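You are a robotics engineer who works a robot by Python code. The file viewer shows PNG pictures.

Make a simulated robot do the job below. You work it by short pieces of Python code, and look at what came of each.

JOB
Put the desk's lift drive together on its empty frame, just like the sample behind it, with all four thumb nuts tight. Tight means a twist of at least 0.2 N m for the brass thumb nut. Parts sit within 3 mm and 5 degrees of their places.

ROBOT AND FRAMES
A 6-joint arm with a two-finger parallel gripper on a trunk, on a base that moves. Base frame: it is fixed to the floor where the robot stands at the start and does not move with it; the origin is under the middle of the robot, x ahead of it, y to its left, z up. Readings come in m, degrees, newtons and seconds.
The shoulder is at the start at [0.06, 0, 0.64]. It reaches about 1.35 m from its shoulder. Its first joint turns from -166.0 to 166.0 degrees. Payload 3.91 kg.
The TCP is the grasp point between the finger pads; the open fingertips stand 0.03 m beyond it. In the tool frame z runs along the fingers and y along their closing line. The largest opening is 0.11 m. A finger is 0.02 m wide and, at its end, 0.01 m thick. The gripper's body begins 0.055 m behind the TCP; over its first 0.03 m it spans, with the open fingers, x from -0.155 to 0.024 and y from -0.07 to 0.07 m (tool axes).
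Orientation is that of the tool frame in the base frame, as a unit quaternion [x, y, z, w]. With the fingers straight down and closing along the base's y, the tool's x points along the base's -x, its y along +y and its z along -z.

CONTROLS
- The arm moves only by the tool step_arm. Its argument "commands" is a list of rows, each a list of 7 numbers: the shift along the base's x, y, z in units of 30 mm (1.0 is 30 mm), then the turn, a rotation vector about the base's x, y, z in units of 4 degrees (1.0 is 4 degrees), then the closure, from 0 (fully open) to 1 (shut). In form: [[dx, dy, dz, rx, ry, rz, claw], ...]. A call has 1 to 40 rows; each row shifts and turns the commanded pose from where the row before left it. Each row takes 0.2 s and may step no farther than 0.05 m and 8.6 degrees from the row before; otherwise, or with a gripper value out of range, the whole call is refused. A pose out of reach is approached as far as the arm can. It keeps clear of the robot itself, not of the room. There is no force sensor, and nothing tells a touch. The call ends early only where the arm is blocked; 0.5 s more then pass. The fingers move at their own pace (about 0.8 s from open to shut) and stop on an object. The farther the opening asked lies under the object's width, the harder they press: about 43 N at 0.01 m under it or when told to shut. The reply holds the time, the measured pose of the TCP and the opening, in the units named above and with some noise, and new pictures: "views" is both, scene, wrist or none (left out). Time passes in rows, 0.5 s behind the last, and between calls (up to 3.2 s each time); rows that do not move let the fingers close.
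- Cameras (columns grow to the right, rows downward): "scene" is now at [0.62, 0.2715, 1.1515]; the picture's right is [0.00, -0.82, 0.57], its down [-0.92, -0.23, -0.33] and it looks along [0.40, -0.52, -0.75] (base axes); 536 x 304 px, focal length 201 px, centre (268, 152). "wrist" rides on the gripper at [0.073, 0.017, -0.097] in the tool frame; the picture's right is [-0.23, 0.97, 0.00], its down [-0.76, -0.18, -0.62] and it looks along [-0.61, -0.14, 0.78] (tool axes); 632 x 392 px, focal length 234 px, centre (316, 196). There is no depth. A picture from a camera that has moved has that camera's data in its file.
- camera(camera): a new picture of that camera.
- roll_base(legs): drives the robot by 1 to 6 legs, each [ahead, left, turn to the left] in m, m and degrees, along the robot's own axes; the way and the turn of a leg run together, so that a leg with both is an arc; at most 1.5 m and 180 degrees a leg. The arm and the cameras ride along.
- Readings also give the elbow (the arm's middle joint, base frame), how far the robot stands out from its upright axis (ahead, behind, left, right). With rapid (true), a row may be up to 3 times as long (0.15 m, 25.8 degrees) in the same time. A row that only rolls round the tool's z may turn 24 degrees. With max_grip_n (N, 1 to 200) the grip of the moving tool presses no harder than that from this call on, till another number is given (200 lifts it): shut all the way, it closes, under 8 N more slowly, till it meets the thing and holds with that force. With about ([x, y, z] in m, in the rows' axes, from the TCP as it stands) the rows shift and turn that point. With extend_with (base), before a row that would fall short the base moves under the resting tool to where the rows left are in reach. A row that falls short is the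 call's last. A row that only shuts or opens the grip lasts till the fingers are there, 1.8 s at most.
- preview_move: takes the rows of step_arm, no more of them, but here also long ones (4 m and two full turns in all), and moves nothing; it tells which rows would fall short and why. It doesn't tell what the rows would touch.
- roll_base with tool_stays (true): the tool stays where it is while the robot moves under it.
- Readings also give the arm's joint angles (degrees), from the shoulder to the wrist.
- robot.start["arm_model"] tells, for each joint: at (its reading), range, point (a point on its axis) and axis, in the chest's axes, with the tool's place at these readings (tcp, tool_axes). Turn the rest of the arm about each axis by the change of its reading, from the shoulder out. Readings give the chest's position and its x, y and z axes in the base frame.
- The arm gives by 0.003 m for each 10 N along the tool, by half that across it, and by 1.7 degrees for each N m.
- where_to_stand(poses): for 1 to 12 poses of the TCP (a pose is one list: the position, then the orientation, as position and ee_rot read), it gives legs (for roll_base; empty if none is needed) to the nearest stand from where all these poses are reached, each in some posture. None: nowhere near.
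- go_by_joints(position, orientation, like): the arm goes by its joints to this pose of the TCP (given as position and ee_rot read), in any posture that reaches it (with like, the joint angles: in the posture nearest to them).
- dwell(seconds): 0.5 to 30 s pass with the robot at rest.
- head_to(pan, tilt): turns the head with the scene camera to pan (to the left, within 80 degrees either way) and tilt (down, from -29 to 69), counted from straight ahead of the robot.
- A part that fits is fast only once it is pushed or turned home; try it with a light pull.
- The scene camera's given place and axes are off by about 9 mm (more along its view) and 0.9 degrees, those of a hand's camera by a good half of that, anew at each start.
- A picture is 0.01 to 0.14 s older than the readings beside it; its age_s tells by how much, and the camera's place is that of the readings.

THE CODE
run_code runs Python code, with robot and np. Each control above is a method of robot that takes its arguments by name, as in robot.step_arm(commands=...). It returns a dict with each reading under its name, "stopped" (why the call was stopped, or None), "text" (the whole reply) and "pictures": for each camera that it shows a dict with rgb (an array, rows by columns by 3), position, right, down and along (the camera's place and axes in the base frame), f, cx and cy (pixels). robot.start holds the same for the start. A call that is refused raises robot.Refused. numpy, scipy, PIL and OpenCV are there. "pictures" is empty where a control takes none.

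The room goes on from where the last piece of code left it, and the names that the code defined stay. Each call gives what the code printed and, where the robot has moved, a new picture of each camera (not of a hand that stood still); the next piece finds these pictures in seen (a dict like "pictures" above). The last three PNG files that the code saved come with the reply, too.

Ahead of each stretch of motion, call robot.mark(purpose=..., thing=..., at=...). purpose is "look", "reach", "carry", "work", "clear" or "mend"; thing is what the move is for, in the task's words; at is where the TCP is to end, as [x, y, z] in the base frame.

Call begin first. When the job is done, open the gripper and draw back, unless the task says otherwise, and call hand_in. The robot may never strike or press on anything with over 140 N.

Request:
begin()

```text
The code runs in /workdir/runs/start0.
time_s: 0.0
position: [0.4714, 0.3191, 1.0905]
ee_rot: [0.0, 1.0, -0.001, -0.001]
opening: 0.1102
joint angles: [-37.9, -7.1, 0.0, 95.3, -0.1, 91.7, 37.9]
elbow: [0.0367, -0.0175, 1.233]
robot x, y, heading: [-0.002, -0.0008, 0.1]
stands out: [0.629, 0.305, 0.389, 0.305]
chest position: [0.0628, -0.0003, 0.6405]
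chest axes: [[1.0, 0.0, -0.0021], [0.0, 1.0, -0.0009], [0.0021, 0.0009, 1.0]]
head pan, tilt: [-34.6, -23.3]
at 0 s; pictures: scene, wrist
```

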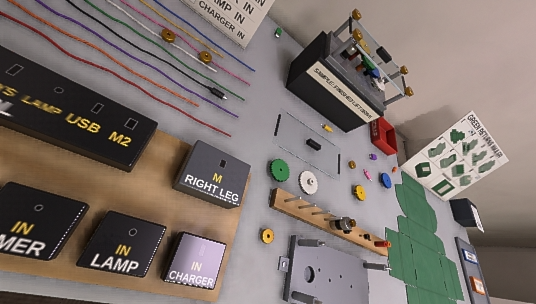

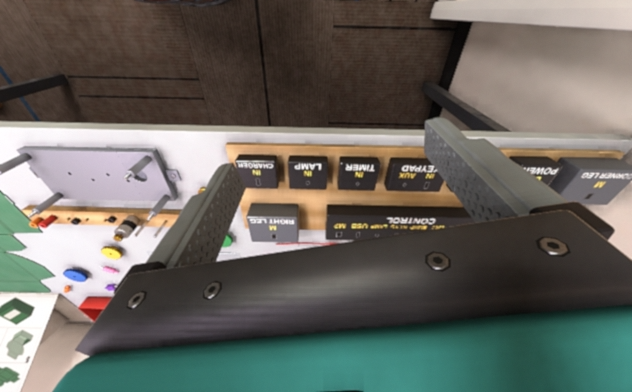

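```python
import numpy as np, cv2
from PIL import Image
s=robot.start
for k,v in s.items():
    if k!='pictures': print(k, v)
for c,p in s['pictures'].items():
    print(c,{k:(v if k!='rgb' else v.shape) for k,v in p.items()})
def save(p,name,scale=3,crop=None):
    im=p['rgb'] if isinstance(p,dict) else p
    if crop is not None:
        x0,y0,x1,y1=crop; im=im[y0:y1,x0:x1]
    im=cv2.resize(np.ascontiguousarray(im),None,fx=scale,fy=scale,interpolation=cv2.INTER_CUBIC)
    Image.fromarray(im).save(name)
save(s['pictures']['scene'],'a.png',3)
save(s['pictures']['wrist'],'b.png',3)
print([m for m in dir(robot) if not m.startswith('_')])
```

```text
stopped None
text time_s: 0.0
position: [0.4714, 0.3191, 1.0905]
ee_rot: [0.0, 1.0, -0.001, -0.001]
opening: 0.1102
joint angles: [-37.9, -7.1, 0.0, 95.3, -0.1, 91.7, 37.9]
elbow: [0.0367, -0.0175, 1.233]
robot x, y, heading: [-0.002, -0.0008, 0.1]
stands out: [0.629, 0.305, 0.389, 0.305]
chest position: [0.0628, -0.0003, 0.6405]
chest axes: [[1.0, 0.0, -0.0021], [0.0, 1.0, -0.0009], [0.0021, 0.0009, 1.0]]
head pan, tilt: [-34.6, -23.3]
time_s 0.0
position [0.4714, 0.3191, 1.0905]
ee_rot [0.0, 1.0, -0.001, -0.001]
opening 0.1102
joint angles [-37.9, -7.1, 0.0, 95.3, -0.1, 91.7, 37.9]
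elbow [0.0367, -0.0175, 1.233]
robot x, y, heading [-0.002, -0.0008, 0.1]
stands out [0.629, 0.305, 0.389, 0.305]
chest position [0.0628, -0.0003, 0.6405]
chest axes [[1.0, 0.0, -0.0021], [0.0, 1.0, -0.0009], [0.0021, 0.0009, 1.0]]
head pan, tilt [-34.6, -23.3]
arm_model {'at': [-37.92, -7.1, 0.0, 95.27, -0.07, 91.74, 37.89], 'range': [[-164.0, 164.0], [-84.0, 118.0], [0.0, 0.0], [2.0, 147.0], [-164.0, 164.0], [-115.0, 115.0], [-172.0, 172.0]], 'point': [[-0.001, -0.0004, -0.1494], [-0.0013, -0.0006, 0.0006], [-0.0191, -0.0142, 0.1771], [-0.0242, -0.018, 0.5946], [0.1126, 0.0887, 0.6468], [0.4059, 0.3172, 0.6595], [0.4062, 0.3173, 0.5895]], 'axis': [[0.0021, 0.0009, -1.0], [-0.6146, 0.7888, -0.0006], [0.0, 0.0, 0.0], [-0.6146, 0.7888, -0.0006], [0.7883, 0.6143, 0.0342], [-0.6146, 0.7888, -0.0019], [0.0042, 0.0009, -1.0]], 'slides': [False, False, False, False, False, False, False], 'tcp': [0.4068, 0.3174, 0.4545], 'tool_axes': [[-1.0, -0.0005, -0.0042], [-0.0005, 1.0, 0.0009], [0.0042, 0.0009, -1.0]]}
scene {'position': array([0.62  , 0.2715, 1.1515]), 'right': array([ 4.000e-04, -8.221e-01,  5.693e-01]), 'down': array([-0.9181, -0.226 , -0.3257]), 'along': array([ 0.3965, -0.5225, -0.7548]), 'f': 201.1, 'cx': 268.0, 'cy': 152.0, 'age_s': 0.028, 'rgb': (304, 536, 3)}
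wrist {'position': array([0.3985, 0.3383, 1.1875]), 'right': array([ 2.267e-01,  9.740e-01, -3.000e-04]), 'down': array([ 0.7614, -0.1771,  0.6236]), 'along': array([ 0.6074, -0.1416, -0.7816]), 'f': 233.9, 'cx': 316.0, 'cy': 196.0, 'age_s': 0.019, 'rgb': (392, 632, 3)}
['Refused', 'start']
at 0 s; pictures: a.png, b.png
```

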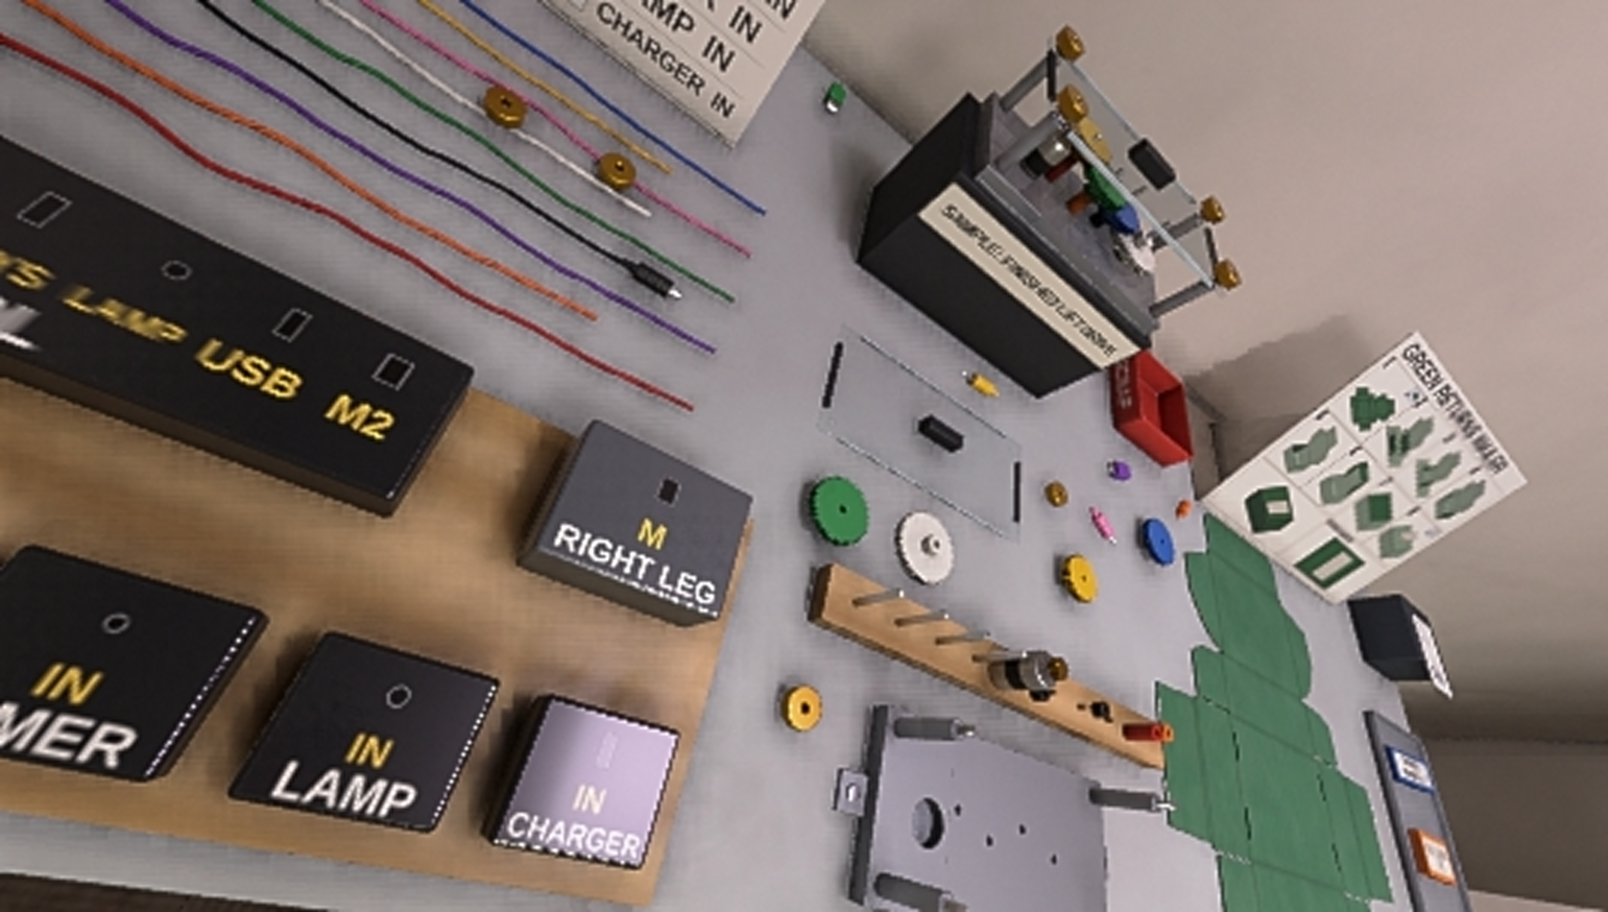

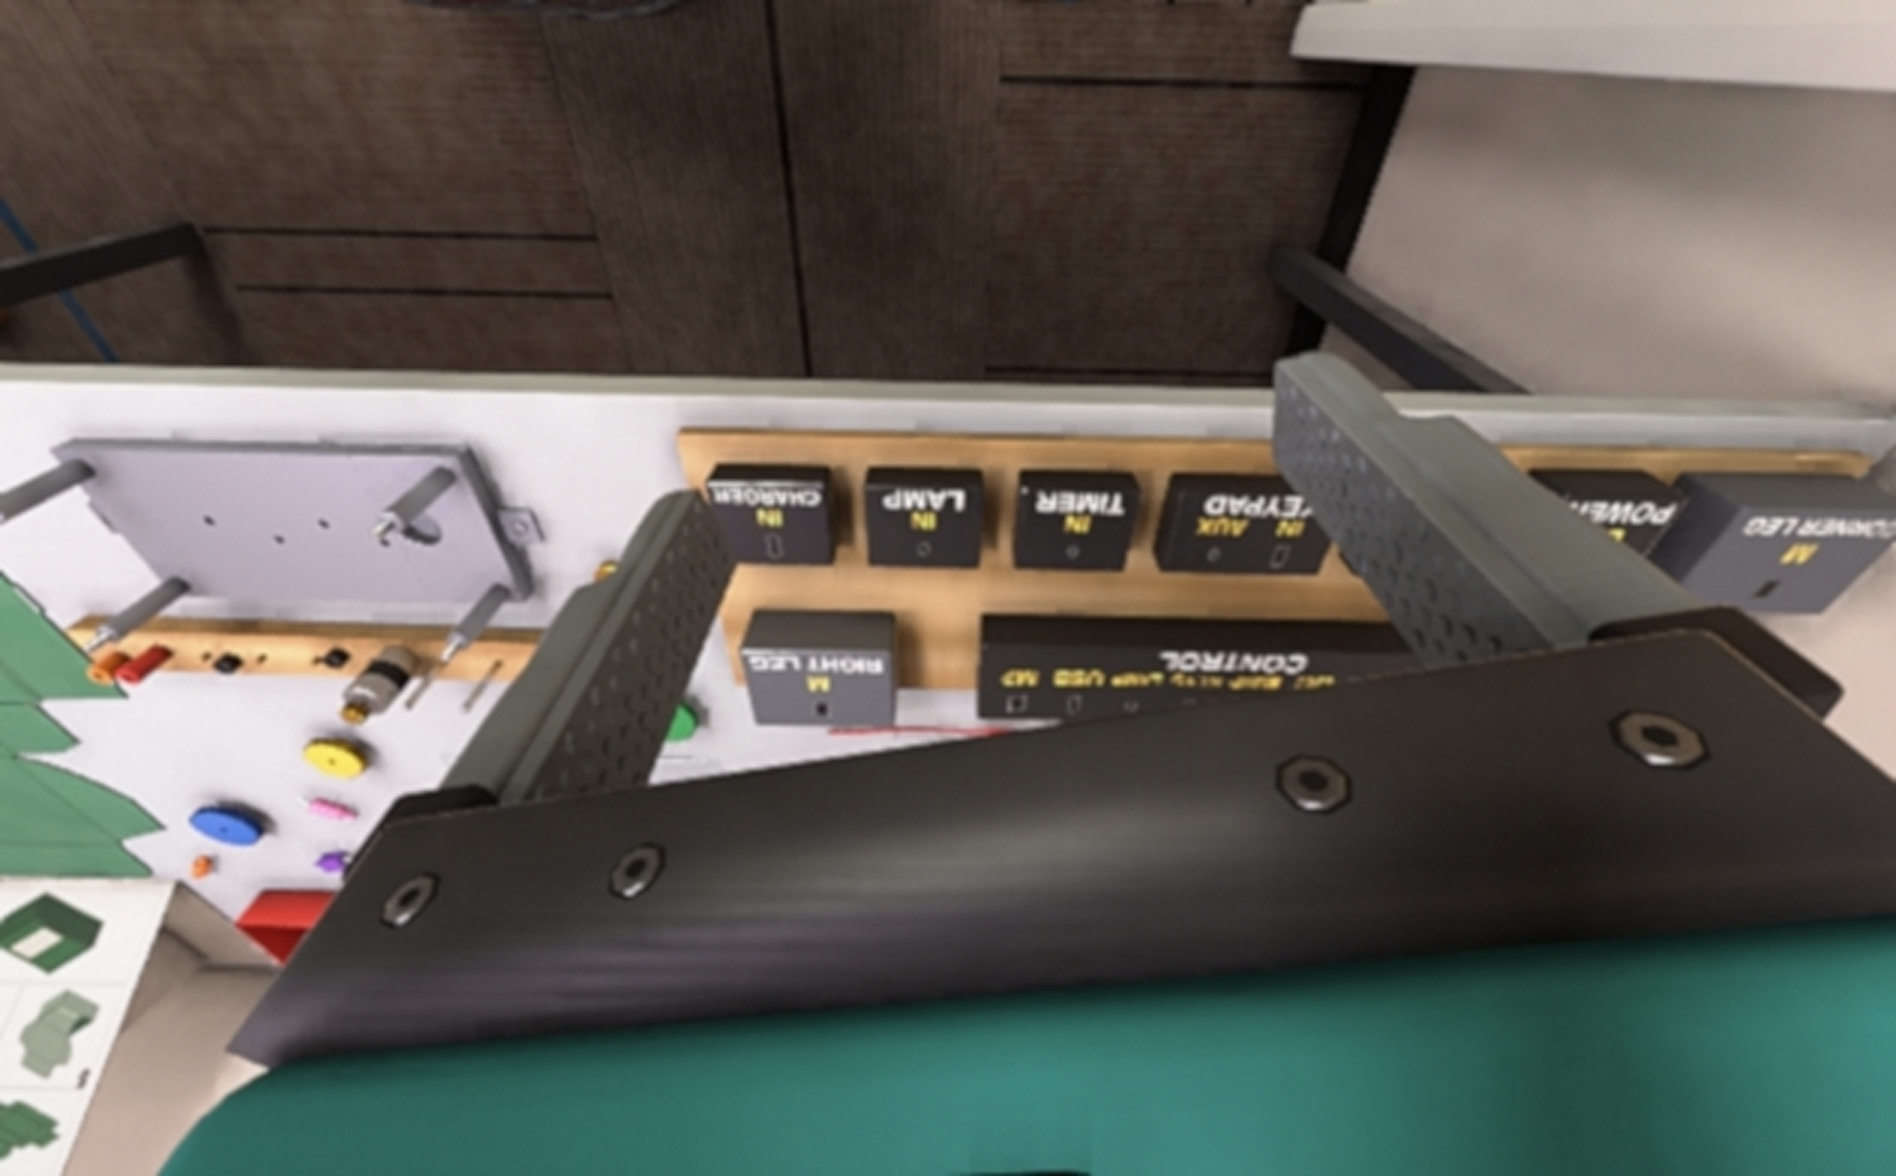

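```python
from scipy.spatial.transform import Rotation as Rot
def ray(p,u,v):
    d=np.array(p['along'])+np.array(p['right'])*(u-p['cx'])/p['f']+np.array(p['down'])*(v-p['cy'])/p['f']
    return np.array(p['position'],float), d/np.linalg.norm(d)
def proj(p,X):
    d=np.asarray(X,float)-np.array(p['position'])
    z=d@np.array(p['along'])
    return np.stack([p['cx']+p['f']*(d@np.array(p['right']))/z, p['cy']+p['f']*(d@np.array(p['down']))/z],-1)
def onz(p,u,v,z):
    o,d=ray(p,u,v); return o+d*(z-o[2])/d[2]
def tri(obs):
    A=np.zeros((3,3));b=np.zeros(3)
    for p,u,v in obs:
        o,d=ray(p,u,v);M=np.eye(3)-np.outer(d,d);A+=M;b+=M@o
    X=np.linalg.solve(A,b)
    return X,[np.round(proj(p,X)-[u,v],1).tolist() for p,u,v in obs]
S0=s['pictures']['scene'];W0=s['pictures']['wrist']
pts={'blue':((1158,541),(228,824)),'yellow':((1079,578),(335,758)),'h1':((1054,859),(209,521)),'h2':((1021,829),(279,539)),'h3':((989,841),(323,523)),'tab':((851,792),(521,526)),'orange':((1183,508),(203,866)),'rl':((668,490),(822,709)),'lamp':((399,696),(923,549)),'timer':((116,622),(1073,551))}
for k,(a,b) in pts.items():
    X,e=tri([(S0,a[0]/3,a[1]/3),(W0,b[0]/3,b[1]/3)]);print(k,X.round(3),e)
```

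```text
blue [ 0.801 -0.428  0.83 ] [[-2.1, 0.4], [-2.4, 2.2]]
yellow [ 0.739 -0.257  0.831] [[-1.9, 0.2], [-2.1, 1.7]]
h1 [ 0.526 -0.163  0.829] [[-3.0, -0.2], [-3.8, 1.9]]
h2 [ 0.547 -0.131  0.828] [[-2.8, -0.2], [-3.4, 1.7]]
h3 [ 0.544 -0.096  0.828] [[-3.1, -0.2], [-3.6, 1.8]]
tab [0.578 0.012 0.817] [[-3.3, -0.3], [-3.3, 1.4]]
orange [ 0.856 -0.516  0.828] [[-1.9, 0.5], [-2.2, 2.2]]
rl [0.728 0.168 0.87 ] [[-3.8, -1.1], [-2.9, 0.8]]
lamp [0.629 0.263 0.848] [[-5.7, -1.4], [-3.5, 0.1]]
timer [0.651 0.35  0.845] [[-7.7, -2.3], [-3.4, -0.6]]
at 0 s; pictures: none, as the robot has not moved
```

```python
for k,(u,v) in {'boxFL':(860,262),'boxFR':(1038,396),'coverFL':(818,425),'coverBL':(846,327),'coverBR':(1023,445),'coverFR':(1020,540),'green':(839,511),'white':(924,547),'nutA':(801,707),'nutB':(1057,493),'nutC':(616,172),'nutD':(505,107),'rackL':(815,615),'rackR':(1165,768),'sign':(735,147),'bin':(1163,466),'poster':(1200,500),'gplug':(834,98)}.items():
    print(k,onz(S0,u/3,v/3,0.815).round(3))
for z in [0.95,1.0,1.03]:
    print(z,[onz(S0,u/3,v/3,z).round(3).tolist() for u,v in [(1073,105),(1226,275),(1070,42),(1213,209)]])
save(S0,'a.png',8,(300,0,430,135))
save(S0,'b.png',7,(255,100,410,304))
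```

```text
boxFL [ 1.01  -0.025  0.815]
boxFR [ 0.947 -0.278  0.815]
coverFL [0.826 0.025 0.815]
coverBL [ 0.929 -0.006  0.815]
coverBR [ 0.877 -0.235  0.815]
coverFR [ 0.772 -0.207  0.815]
green [0.76  0.007 0.815]
white [ 0.746 -0.079  0.815]
nutA [0.625 0.041 0.815]
nutB [ 0.834 -0.282  0.815]
nutC [0.978 0.202 0.815]
nutD [0.988 0.278 0.815]
rackL [0.683 0.03  0.815]
rackR [ 0.575 -0.382  0.815]
sign [1.067 0.11  0.815]
bin [ 0.925 -0.539  0.815]
poster [ 0.894 -0.625  0.815]
gplug [1.214e+00 1.000e-03 8.150e-01]
0.95 [[1.222, -0.219, 0.95], [1.143, -0.53, 0.95], [1.358, -0.253, 0.95], [1.281, -0.573, 0.95]]
1.0 [[1.073, -0.097, 1.0], [1.013, -0.331, 1.0], [1.175, -0.123, 1.0], [1.117, -0.364, 1.0]]
1.03 [[0.983, -0.024, 1.03], [0.936, -0.212, 1.03], [1.065, -0.045, 1.03], [1.019, -0.238, 1.03]]
at 0 s; pictures: a.png, b.png
```

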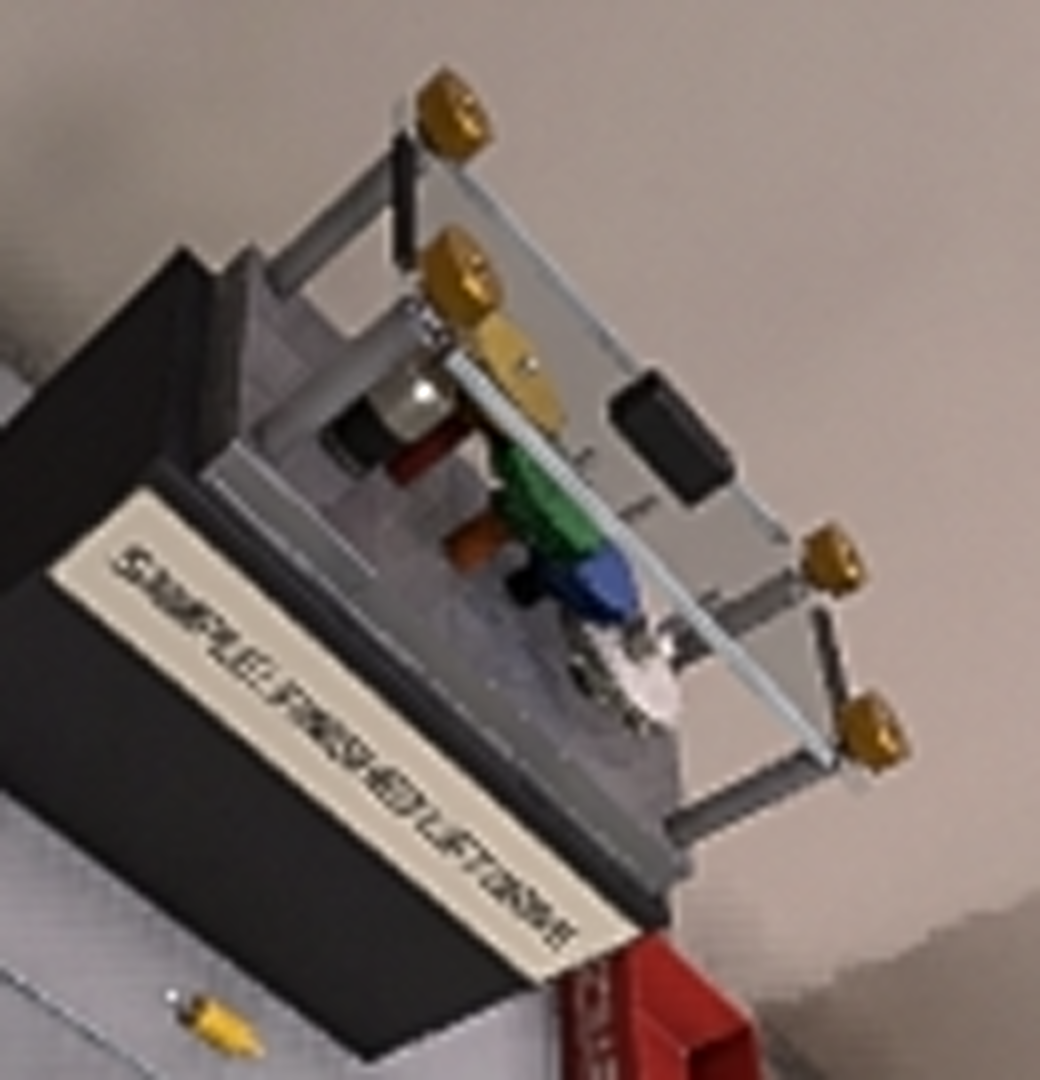

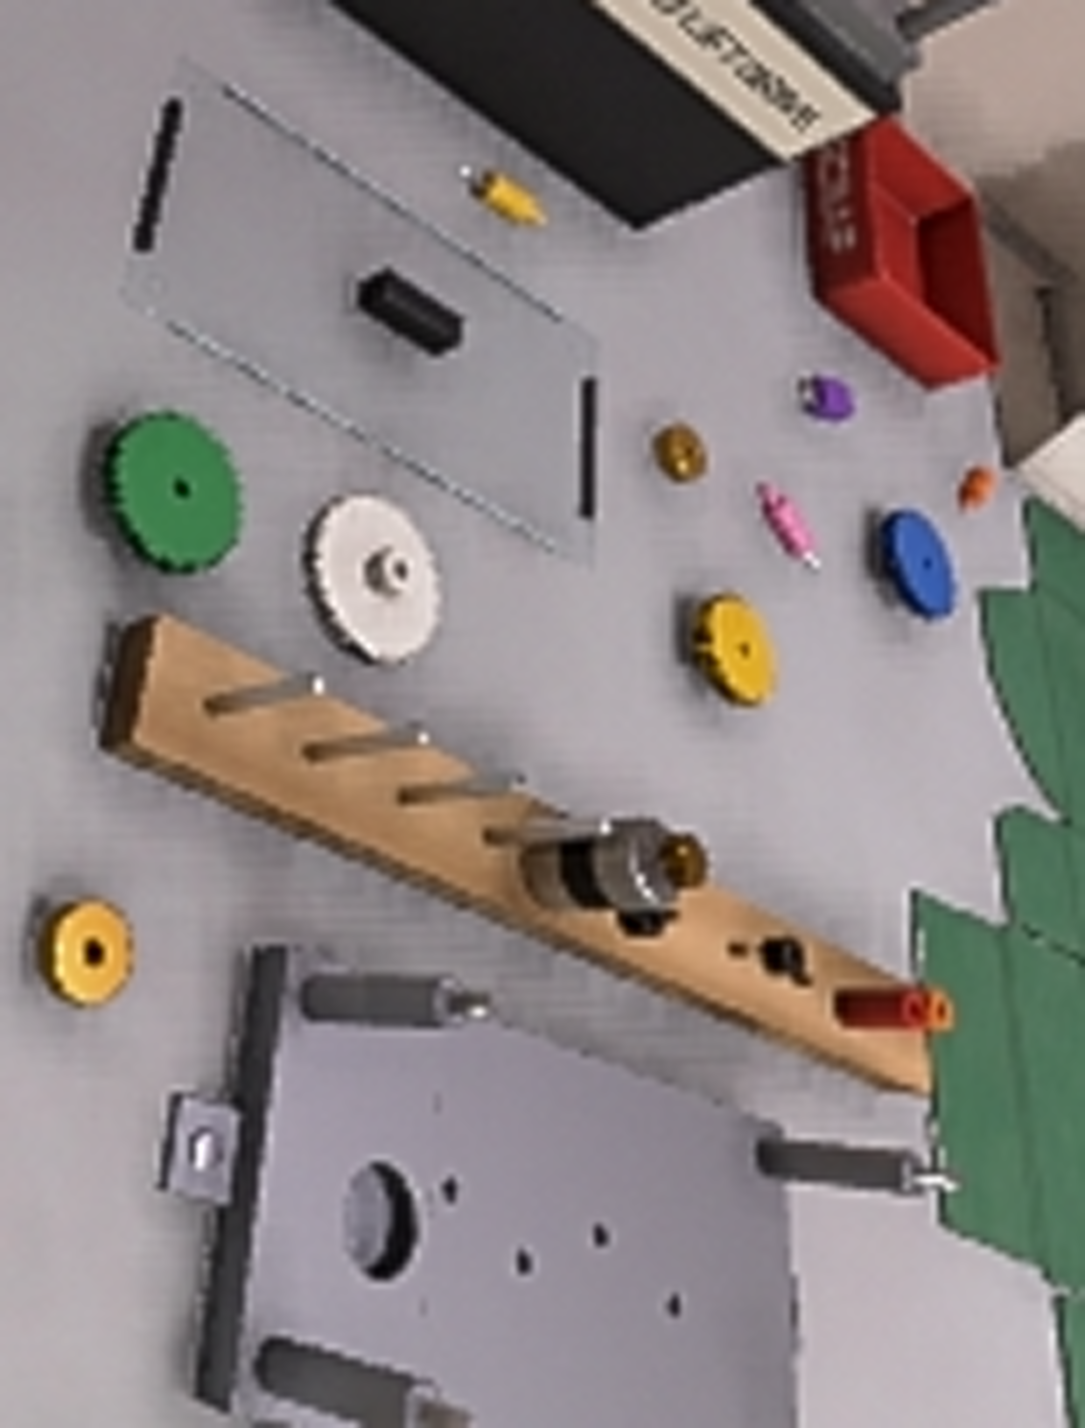

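```python
import pickle,os
rs=[robot.camera(camera='wrist') for i in range(4)]
print(rs[0].keys()); print(rs[0]['text'])
for r in rs:
    p=r['pictures']['wrist']; print(p['position'],p['along'],p['right'],p['age_s'], r.get('position'), r.get('ee_rot'))
a=np.stack([r['pictures']['wrist']['rgb'].astype(float) for r in rs]); print(a.std(0).mean())
rs2=[robot.camera(camera='scene') for i in range(4)]
for r in rs2:
    p=r['pictures']['scene']; print(p['position'],p['along'],p['right'],p['age_s'])
a=np.stack([r['pictures']['scene']['rgb'].astype(float) for r in rs2]); print(a.std(0).mean())
print(os.cpu_count())
import scipy; print(scipy.__version__, cv2.__version__)
```

```text
dict_keys(['stopped', 'text', 'taken', 'pictures'])
taken
[0.3985 0.3383 1.1875] [ 0.6074 -0.1416 -0.7816] [ 2.267e-01  9.740e-01 -3.000e-04] 0.019 None None
[0.3985 0.3383 1.1875] [ 0.6074 -0.1416 -0.7816] [ 2.267e-01  9.740e-01 -3.000e-04] 0.019 None None
[0.3985 0.3383 1.1875] [ 0.6074 -0.1416 -0.7816] [ 2.267e-01  9.740e-01 -3.000e-04] 0.019 None None
[0.3985 0.3383 1.1875] [ 0.6074 -0.1416 -0.7816] [ 2.267e-01  9.740e-01 -3.000e-04] 0.019 None None
3.829620917621774
[0.62   0.2715 1.1515] [ 0.3965 -0.5225 -0.7548] [ 4.000e-04 -8.221e-01  5.693e-01] 0.028
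[0.62   0.2715 1.1515] [ 0.3965 -0.5225 -0.7548] [ 4.000e-04 -8.221e-01  5.693e-01] 0.028
[0.62   0.2715 1.1515] [ 0.3965 -0.5225 -0.7548] [ 4.000e-04 -8.221e-01  5.693e-01] 0.028
[0.62   0.2715 1.1515] [ 0.3965 -0.5225 -0.7548] [ 4.000e-04 -8.221e-01  5.693e-01] 0.028
0.6039508373291094
2
1.16.1 4.12.0
at 0 s; pictures: none, as the robot has not moved
```

```python
import time
DB={}
def grab(cam,n=6):
    ps=[robot.camera(camera=cam)['pictures'][cam] for i in range(n)]
    p=dict(ps[-1]); a=np.mean([q['rgb'].astype(np.float32) for q in ps],0)
    p['img']=a; p['rgb']=np.clip(a+0.5,0,255).astype(np.uint8); p['cam']=cam
    return p
last={'position':s['position'],'ee_rot':s['ee_rot'],'opening':s['opening'],'head pan, tilt':s['head pan, tilt'],'joint angles':s['joint angles']}
def shot(name,cams=('scene','wrist'),n=6):
    out=[]
    for c in cams:
        p=grab(c,n if c=='wrist' else max(2,n//2)); p['tcp']=np.array(last['position']);p['q']=np.array(last['ee_rot']);p['head']=list(last['head pan, tilt']);p['open']=last['opening'];p['joints']=list(last['joint angles'])
        DB[c[0].upper()+name]=p; out.append(p)
    return out
t=time.time();shot('0',n=8);print(time.time()-t)
save(DB['W0'],'a.png',6,(0,130,200,330))
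for c in 'SW':
    p=DB[c+'0'];R=Rot.from_quat(p['q']).as_matrix()
    print(R.T@(p['position']-p['tcp']), R.T@p['right'],R.T@p['down'],R.T@p['along'])
```

```text
6.1678876876831055
[-0.1484778  -0.0477222  -0.06120176] [ 7.36954326e-04 -8.23236954e-01 -5.67654326e-01] [ 0.91744631 -0.22534631  0.32798689] [-0.39800985 -0.52099015  0.75504898]
[ 0.07309389  0.01900611 -0.09689221] [-0.2266982  0.9739982 -0.0021014] [-0.76015163 -0.17834837 -0.6247661 ] [-0.60896227 -0.14003773  0.78066528]
at 0 s; pictures: a.png
```

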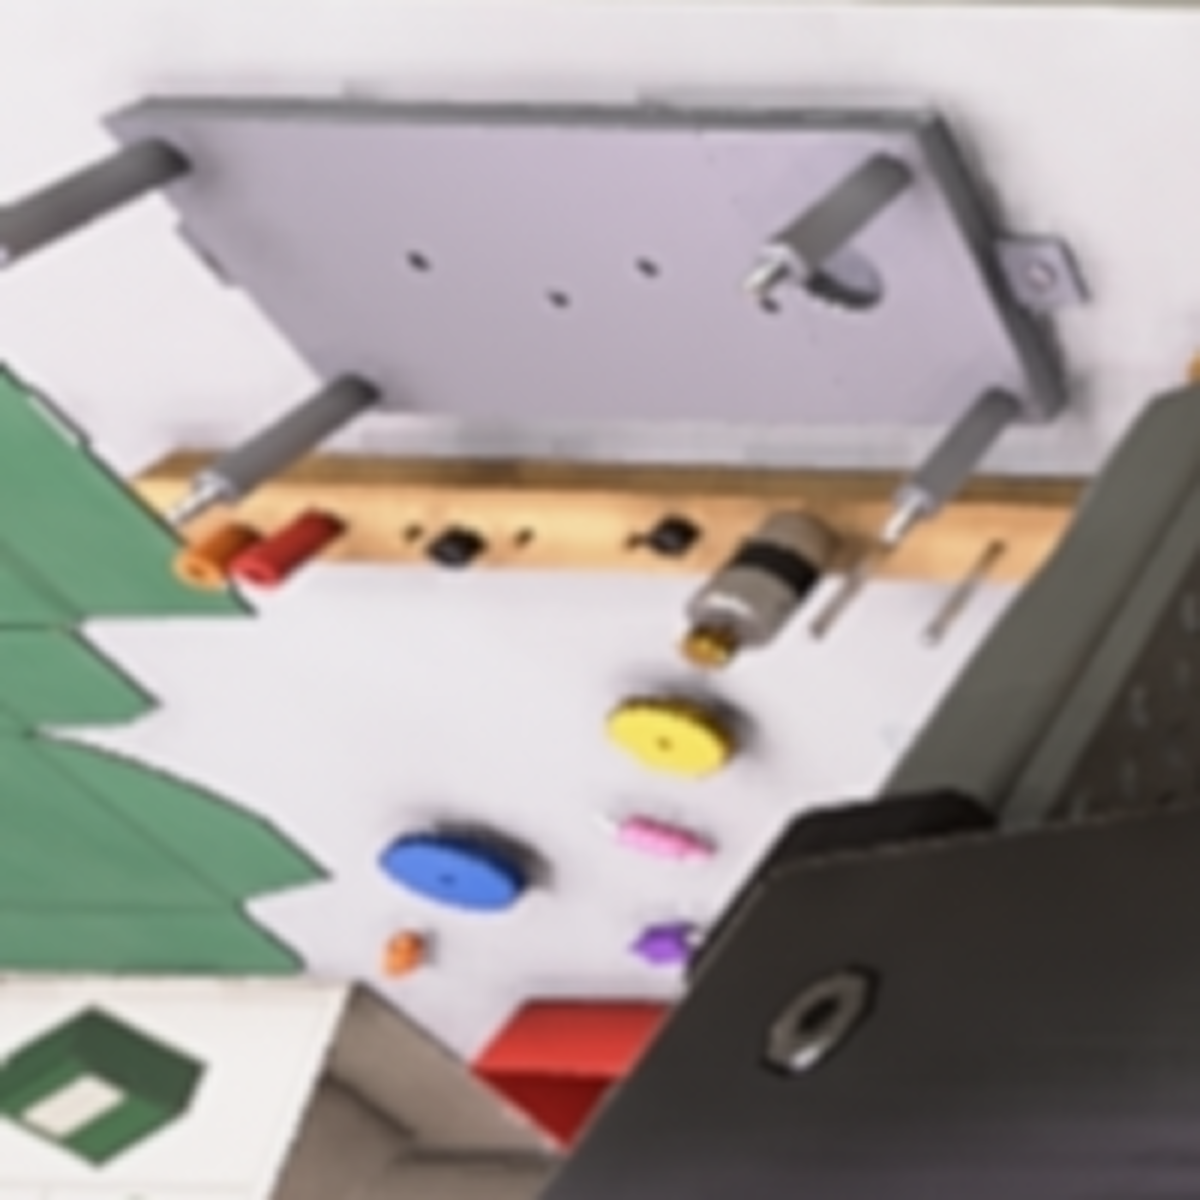

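```python
R0=Rot.from_quat([0,1,0,0])
def RY(yaw): return Rot.from_euler('z',yaw,degrees=True)*R0
cmd={'p':np.array(s['position'],float),'R':R0,'c':0.0}
LOG=[]
def claw(op): return float(np.clip(1-op/0.11,0,1))
def yaw_of(R):
    M=(R*R0.inv()).as_matrix(); return np.degrees(np.arctan2(M[1,0],M[0,0]))
def upd(r):
    for k in ['position','ee_rot','opening','head pan, tilt','joint angles','time_s']:
        if k in r: last[k]=r[k]
def report(r):
    R=Rot.from_quat(r['ee_rot']); 
    print('t',r['time_s'],'pos',r['position'],'err mm',((np.array(r['position'])-cmd['p'])*1000).round(1),'rot err',np.degrees((R*cmd['R'].inv()).as_rotvec()).round(2),'yaw %.1f'%yaw_of(R),'open',r['opening'],'J',r['joint angles'],'stopped',r['stopped'])
def rows_from(P,Rs,C):
    rows=[];p=cmd['p'];R=cmd['R']
    for pi,Ri,ci in zip(P,Rs,C):
        rows.append([*((pi-p)/0.03),*(np.degrees((Ri*R.inv()).as_rotvec())/4),float(np.clip(ci,0,1))]);p=pi;R=Ri
    return [[float(x) for x in r] for r in rows]
def send(P,Rs,C,quiet=False,**kw):
    r=None
    for i in range(0,len(P),40):
        rows=rows_from(P[i:i+40],Rs[i:i+40],C[i:i+40])
        r=robot.step_arm(commands=rows,views='none',**kw)
        j=min(i+40,len(P))-1
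        cmd['p']=np.array(P[j]);cmd['R']=Rs[j];cmd['c']=C[j]
        upd(r);LOG.append((cmd['p'].copy(),cmd['R'].as_quat(),r))
        if r['stopped']: print('STOPPED',r['text']);break
    if not quiet: report(r)
    return r
def plan(wps,v=0.04,w=7.5,blend=2):
    # wps: list of dict(p, yaw or R, op or c, v); piecewise linear, then smoothed
    P=[cmd['p']];Rs=[cmd['R']];C=[cmd['c']];sub=10
    RV=[np.zeros(3)]
    for wp in wps:
        p1=np.array(wp.get('p',P[-1]),float)
        R1=wp['R'] if 'R' in wp else (RY(wp['yaw']) if 'yaw' in wp else Rs[-1])
        c1=wp['c'] if 'c' in wp else (claw(wp['op']) if 'op' in wp else C[-1])
        p0,Ra,c0=P[-1],Rs[-1],C[-1];rv=(R1*Ra.inv()).as_rotvec();rv0=RV[-1]
        n=max(np.linalg.norm(p1-p0)/wp.get('v',v),np.degrees(np.linalg.norm(rv))/wp.get('w',w),wp.get('n',0),0.1)
        n=int(np.ceil(n*sub))
        for k in range(1,n+1):
            a=k/n;P.append(p0+(p1-p0)*a);Rs.append(Rot.from_rotvec(rv*a)*Ra);C.append(c0+(c1-c0)*a)
    m=max(1,int(blend*sub))
    Q=np.array([R.as_quat() for R in Rs])
    for i in range(1,len(Q)):
        if Q[i]@Q[i-1]<0: Q[i]*=-1
    A=np.c_[np.array(P),Q,np.array(C)]
    A=np.r_[np.repeat(A[:1],m-1,0),A,np.repeat(A[-1:],m-1,0)]
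    A=np.stack([np.convolve(A[:,j],np.ones(m)/m,'valid') for j in range(8)],1)
    N=int(np.ceil((len(A)-1)/sub));idx=np.linspace(0,len(A)-1,N+1)[1:]
    B=np.stack([np.interp(idx,np.arange(len(A)),A[:,j]) for j in range(8)],1)
    return [b[:3] for b in B],[Rot.from_quat(b[3:7]) for b in B],[float(b[7]) for b in B]
def go(*wps,v=0.04,w=7.5,blend=1.5,quiet=False,**kw):
    return send(*plan(wps,v,w,blend),quiet=quiet,**kw)
def mark(purpose,thing,at): robot.mark(purpose=purpose,thing=thing,at=[float(x) for x in at])
def head(pan,tilt):
    r=robot.head_to(pan=pan,tilt=tilt);upd(r);return r
mark('look','the frame and the sample',[0.50,0.0,1.05])
r=go(dict(p=[0.50,0.0,1.05],yaw=35))
print(r['text'])
shot('1')
save(DB['S1'],'a.png',3);save(DB['W1'],'b.png',3)
for c in 'SW':
    p=DB[c+'1'];R=Rot.from_quat(p['q']).as_matrix()
    print(R.T@(p['position']-p['tcp']), R.T@p['right'],R.T@p['down'],R.T@p['along'])
```

```text
t 3.1 pos [0.5, 0.0003, 1.0502] err mm [0.  0.3 0.2] rot err [ 0.11  0.03 -0.31] yaw 34.7 open 0.1102 J [0.0, -15.3, 0.0, 106.8, 0.1, 88.3, -34.8] stopped None
time_s: 3.1
position: [0.5, 0.0003, 1.0502]
ee_rot: [-0.298, 0.954, 0.001, 0.0]
opening: 0.1102
joint angles: [0.0, -15.3, 0.0, 106.8, 0.1, 88.3, -34.8]
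elbow: [-0.0497, -0.0005, 1.2258]
joints allow a turn about the tool's z of: [200.0, -130.0]
robot x, y, heading: [-0.002, -0.0008, 0.1]
stands out: [0.664, 0.305, 0.305, 0.305]
chest position: [0.06, 0.0002, 0.6387]
chest axes: [[1.0, -0.0001, -0.0017], [0.0001, 1.0, 0.0], [0.0017, 0.0, 1.0]]
head pan, tilt: [-34.6, -23.3]
[-0.14802484 -0.04736142 -0.06020227] [-3.69885406e-04 -8.21604461e-01 -5.70070235e-01] [ 0.91739812 -0.22712619  0.32671947] [-0.3978713  -0.52287577  0.75384017]
[ 0.07361091  0.01798119 -0.09680977] [-0.22531752  0.9742742   0.00169536] [-0.76171827 -0.17523413 -0.62378148] [-0.60750247 -0.14191491  0.78159296]
at 3 s; pictures: scene, wrist, a.png, b.png
```

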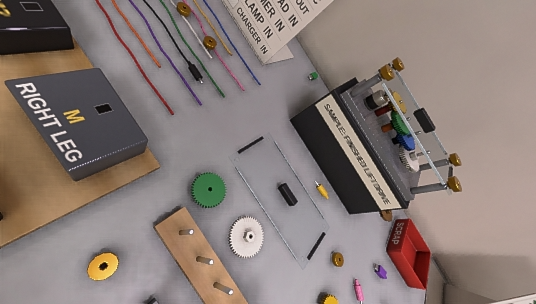

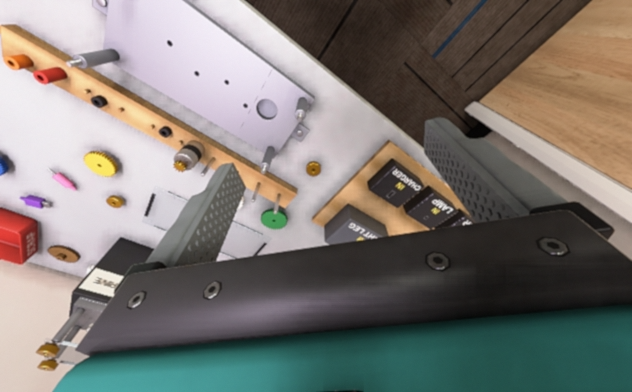

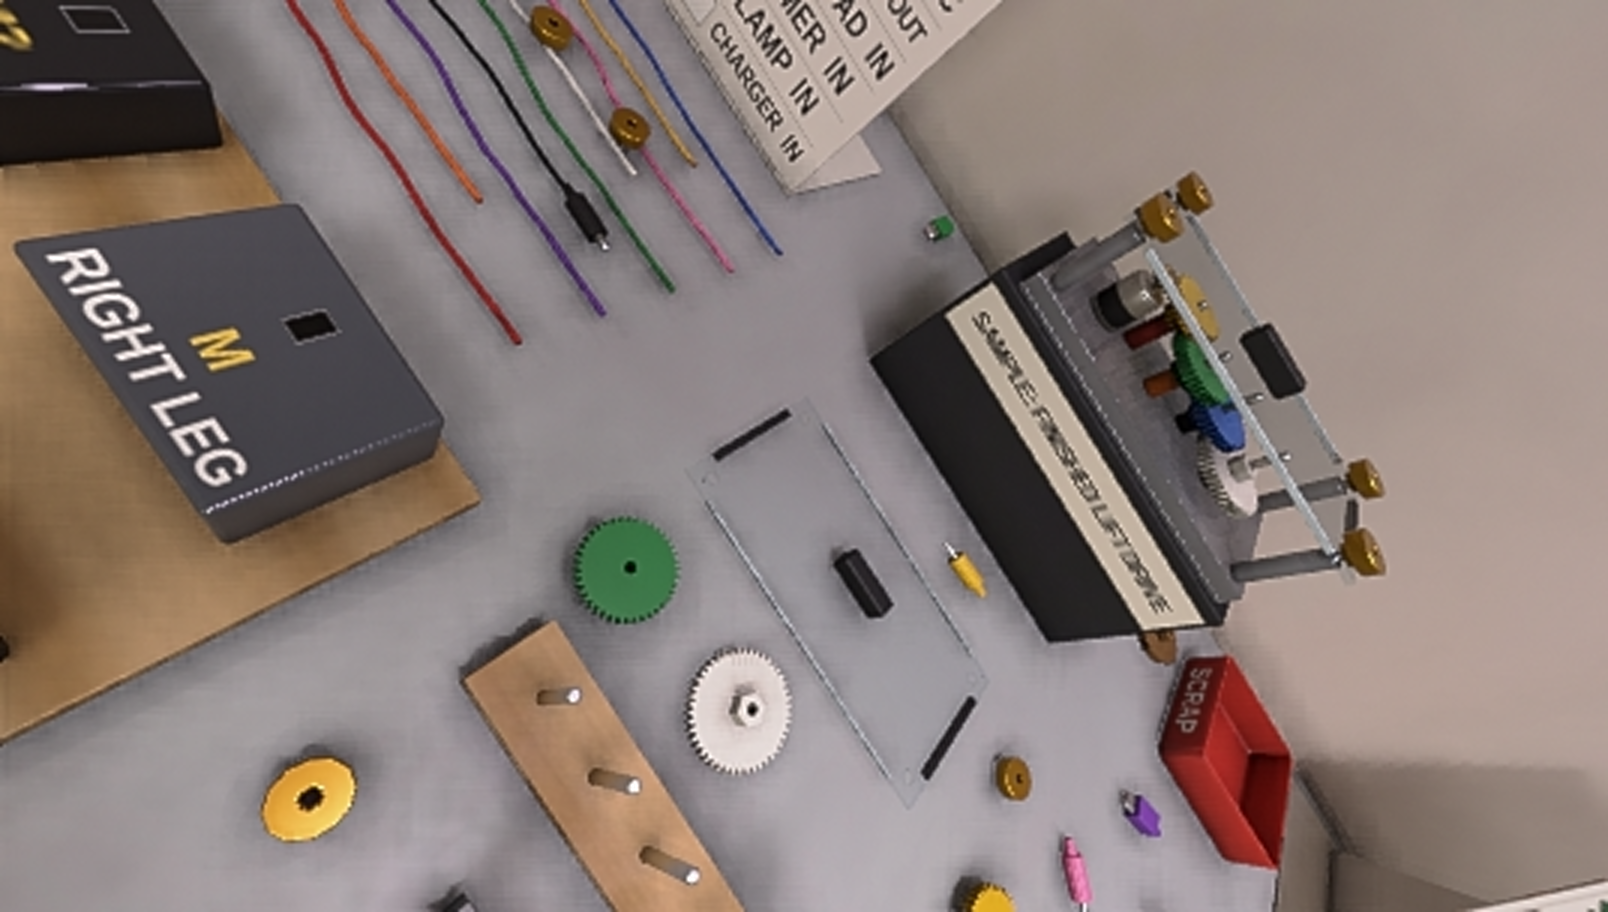

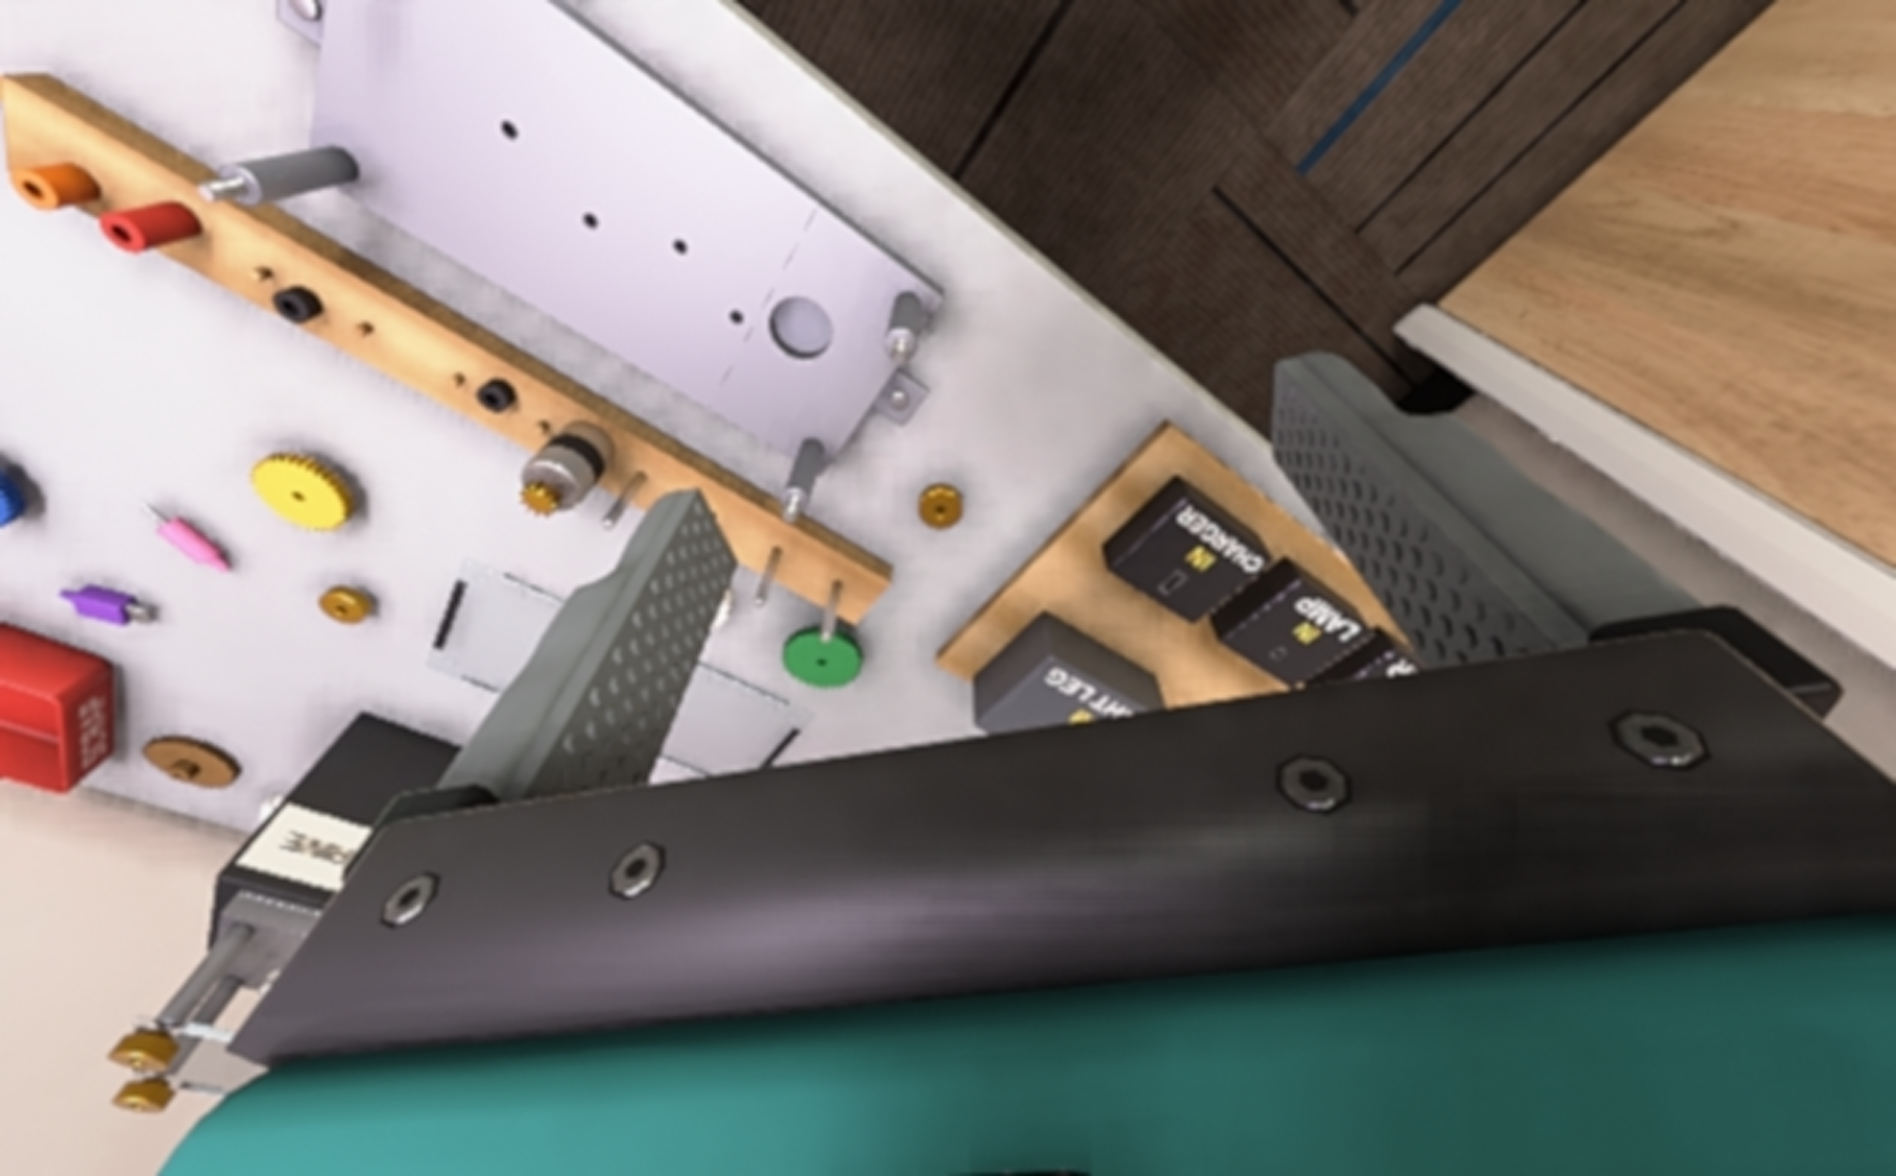

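```python
def camR(p):
    M=np.c_[p['right'],p['down'],p['along']];U,_,Vt=np.linalg.svd(M);return U@Vt
for n in '01':
    S,W=DB['S'+n],DB['W'+n]
    print(camR(W).T@(S['position']-W['position']), Rot.from_matrix(camR(W).T@camR(S)).as_rotvec(degrees=True))
pts={'nutFL':[('S0',1073,105),('S1',1162,217)],'nutBL':[('S0',1070,42),('S1',1194,191)],'nutFR':[('S0',1226,275),('S1',1363,552),('W1',142,1052)],'nutBR':[('S0',1213,209),('S1',1365,479),('W1',143,1097)],'boxFL':[('S0',860,262),('S1',870,358)],'boxFR':[('S0',1038,396),('S1',1050,641),('W1',360,714)],'nutA':[('S0',804,708),('S1',311,798),('W1',941,509)],'green':[('S0',842,509),('S1',630,568),('W1',821,662)],'stud':[('S0',1170,806),('W1',205,190),('W0',88,648)],'sign':[('S0',735,147),('S1',790,194)]}
for k,o in pts.items():
    X,e=tri([(DB[n],u/3,v/3) for n,u,v in o]);print(k,X.round(3),e)
```

```text
[-0.01483324  0.15801994  0.17213414] [-30.92025742 -14.37471306 147.63789638]
[-0.01364406  0.15743003  0.17251607] [-30.92386227 -14.29024423 147.7094677 ]
nutFL [ 1.029 -0.061  1.015] [[0.1, -0.1], [-0.2, 0.1]]
nutBL [ 1.118 -0.083  1.015] [[-0.0, -0.0], [0.0, -0.0]]
nutFR [ 0.966 -0.262  1.017] [[-0.1, 0.9], [-2.2, -1.5], [-2.7, 2.1]]
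nutBR [ 1.051 -0.283  1.017] [[-0.6, 1.3], [-1.7, -1.5], [-3.1, 2.5]]
boxFL [ 1.017 -0.031  0.808] [[-0.1, 0.1], [0.2, -0.1]]
boxFR [ 0.946 -0.281  0.812] [[-0.1, 0.9], [-1.6, -1.4], [-2.6, 1.4]]
nutA [0.624 0.041 0.819] [[0.3, 0.4], [-5.6, -2.2], [-3.3, -0.2]]
green [0.757 0.01  0.824] [[0.3, 0.5], [-2.9, -2.3], [-2.5, 0.0]]
stud [ 0.562 -0.239  0.882] [[-2.2, -1.2], [2.9, 3.1], [-6.0, 0.1]]
sign [1.082 0.105 0.804] [[0.1, -0.1], [-0.1, 0.1]]
at 3 s; pictures: none, as the robot has not moved
```

```python
mark('look','the loose parts and the frame',[0.60,-0.22,1.01])
head(0,15)
shot('1b',cams=('scene',))
r=go(dict(p=[0.60,-0.22,1.01],yaw=73))
shot('2')
save(DB['S1b'],'c.png',3);save(DB['S2'],'a.png',3);save(DB['W2'],'b.png',3)
print(last)
```

```text
t 6.7 pos [0.5971, -0.2224, 1.0126] err mm [-2.9 -2.4  2.6] rot err [0.14 0.39 0.01] yaw 73.0 open 0.1102 J [22.5, -1.6, 0.0, 97.9, 0.1, 83.8, -95.6] stopped None
{'position': [0.5971, -0.2224, 1.0126], 'ee_rot': [-0.595, 0.804, 0.003, -0.002], 'opening': 0.1102, 'head pan, tilt': [0.0, 15.0], 'joint angles': [22.5, -1.6, 0.0, 97.9, 0.1, 83.8, -95.6], 'time_s': 6.7}
at 7 s; pictures: scene, wrist, c.png, a.png, b.png
```

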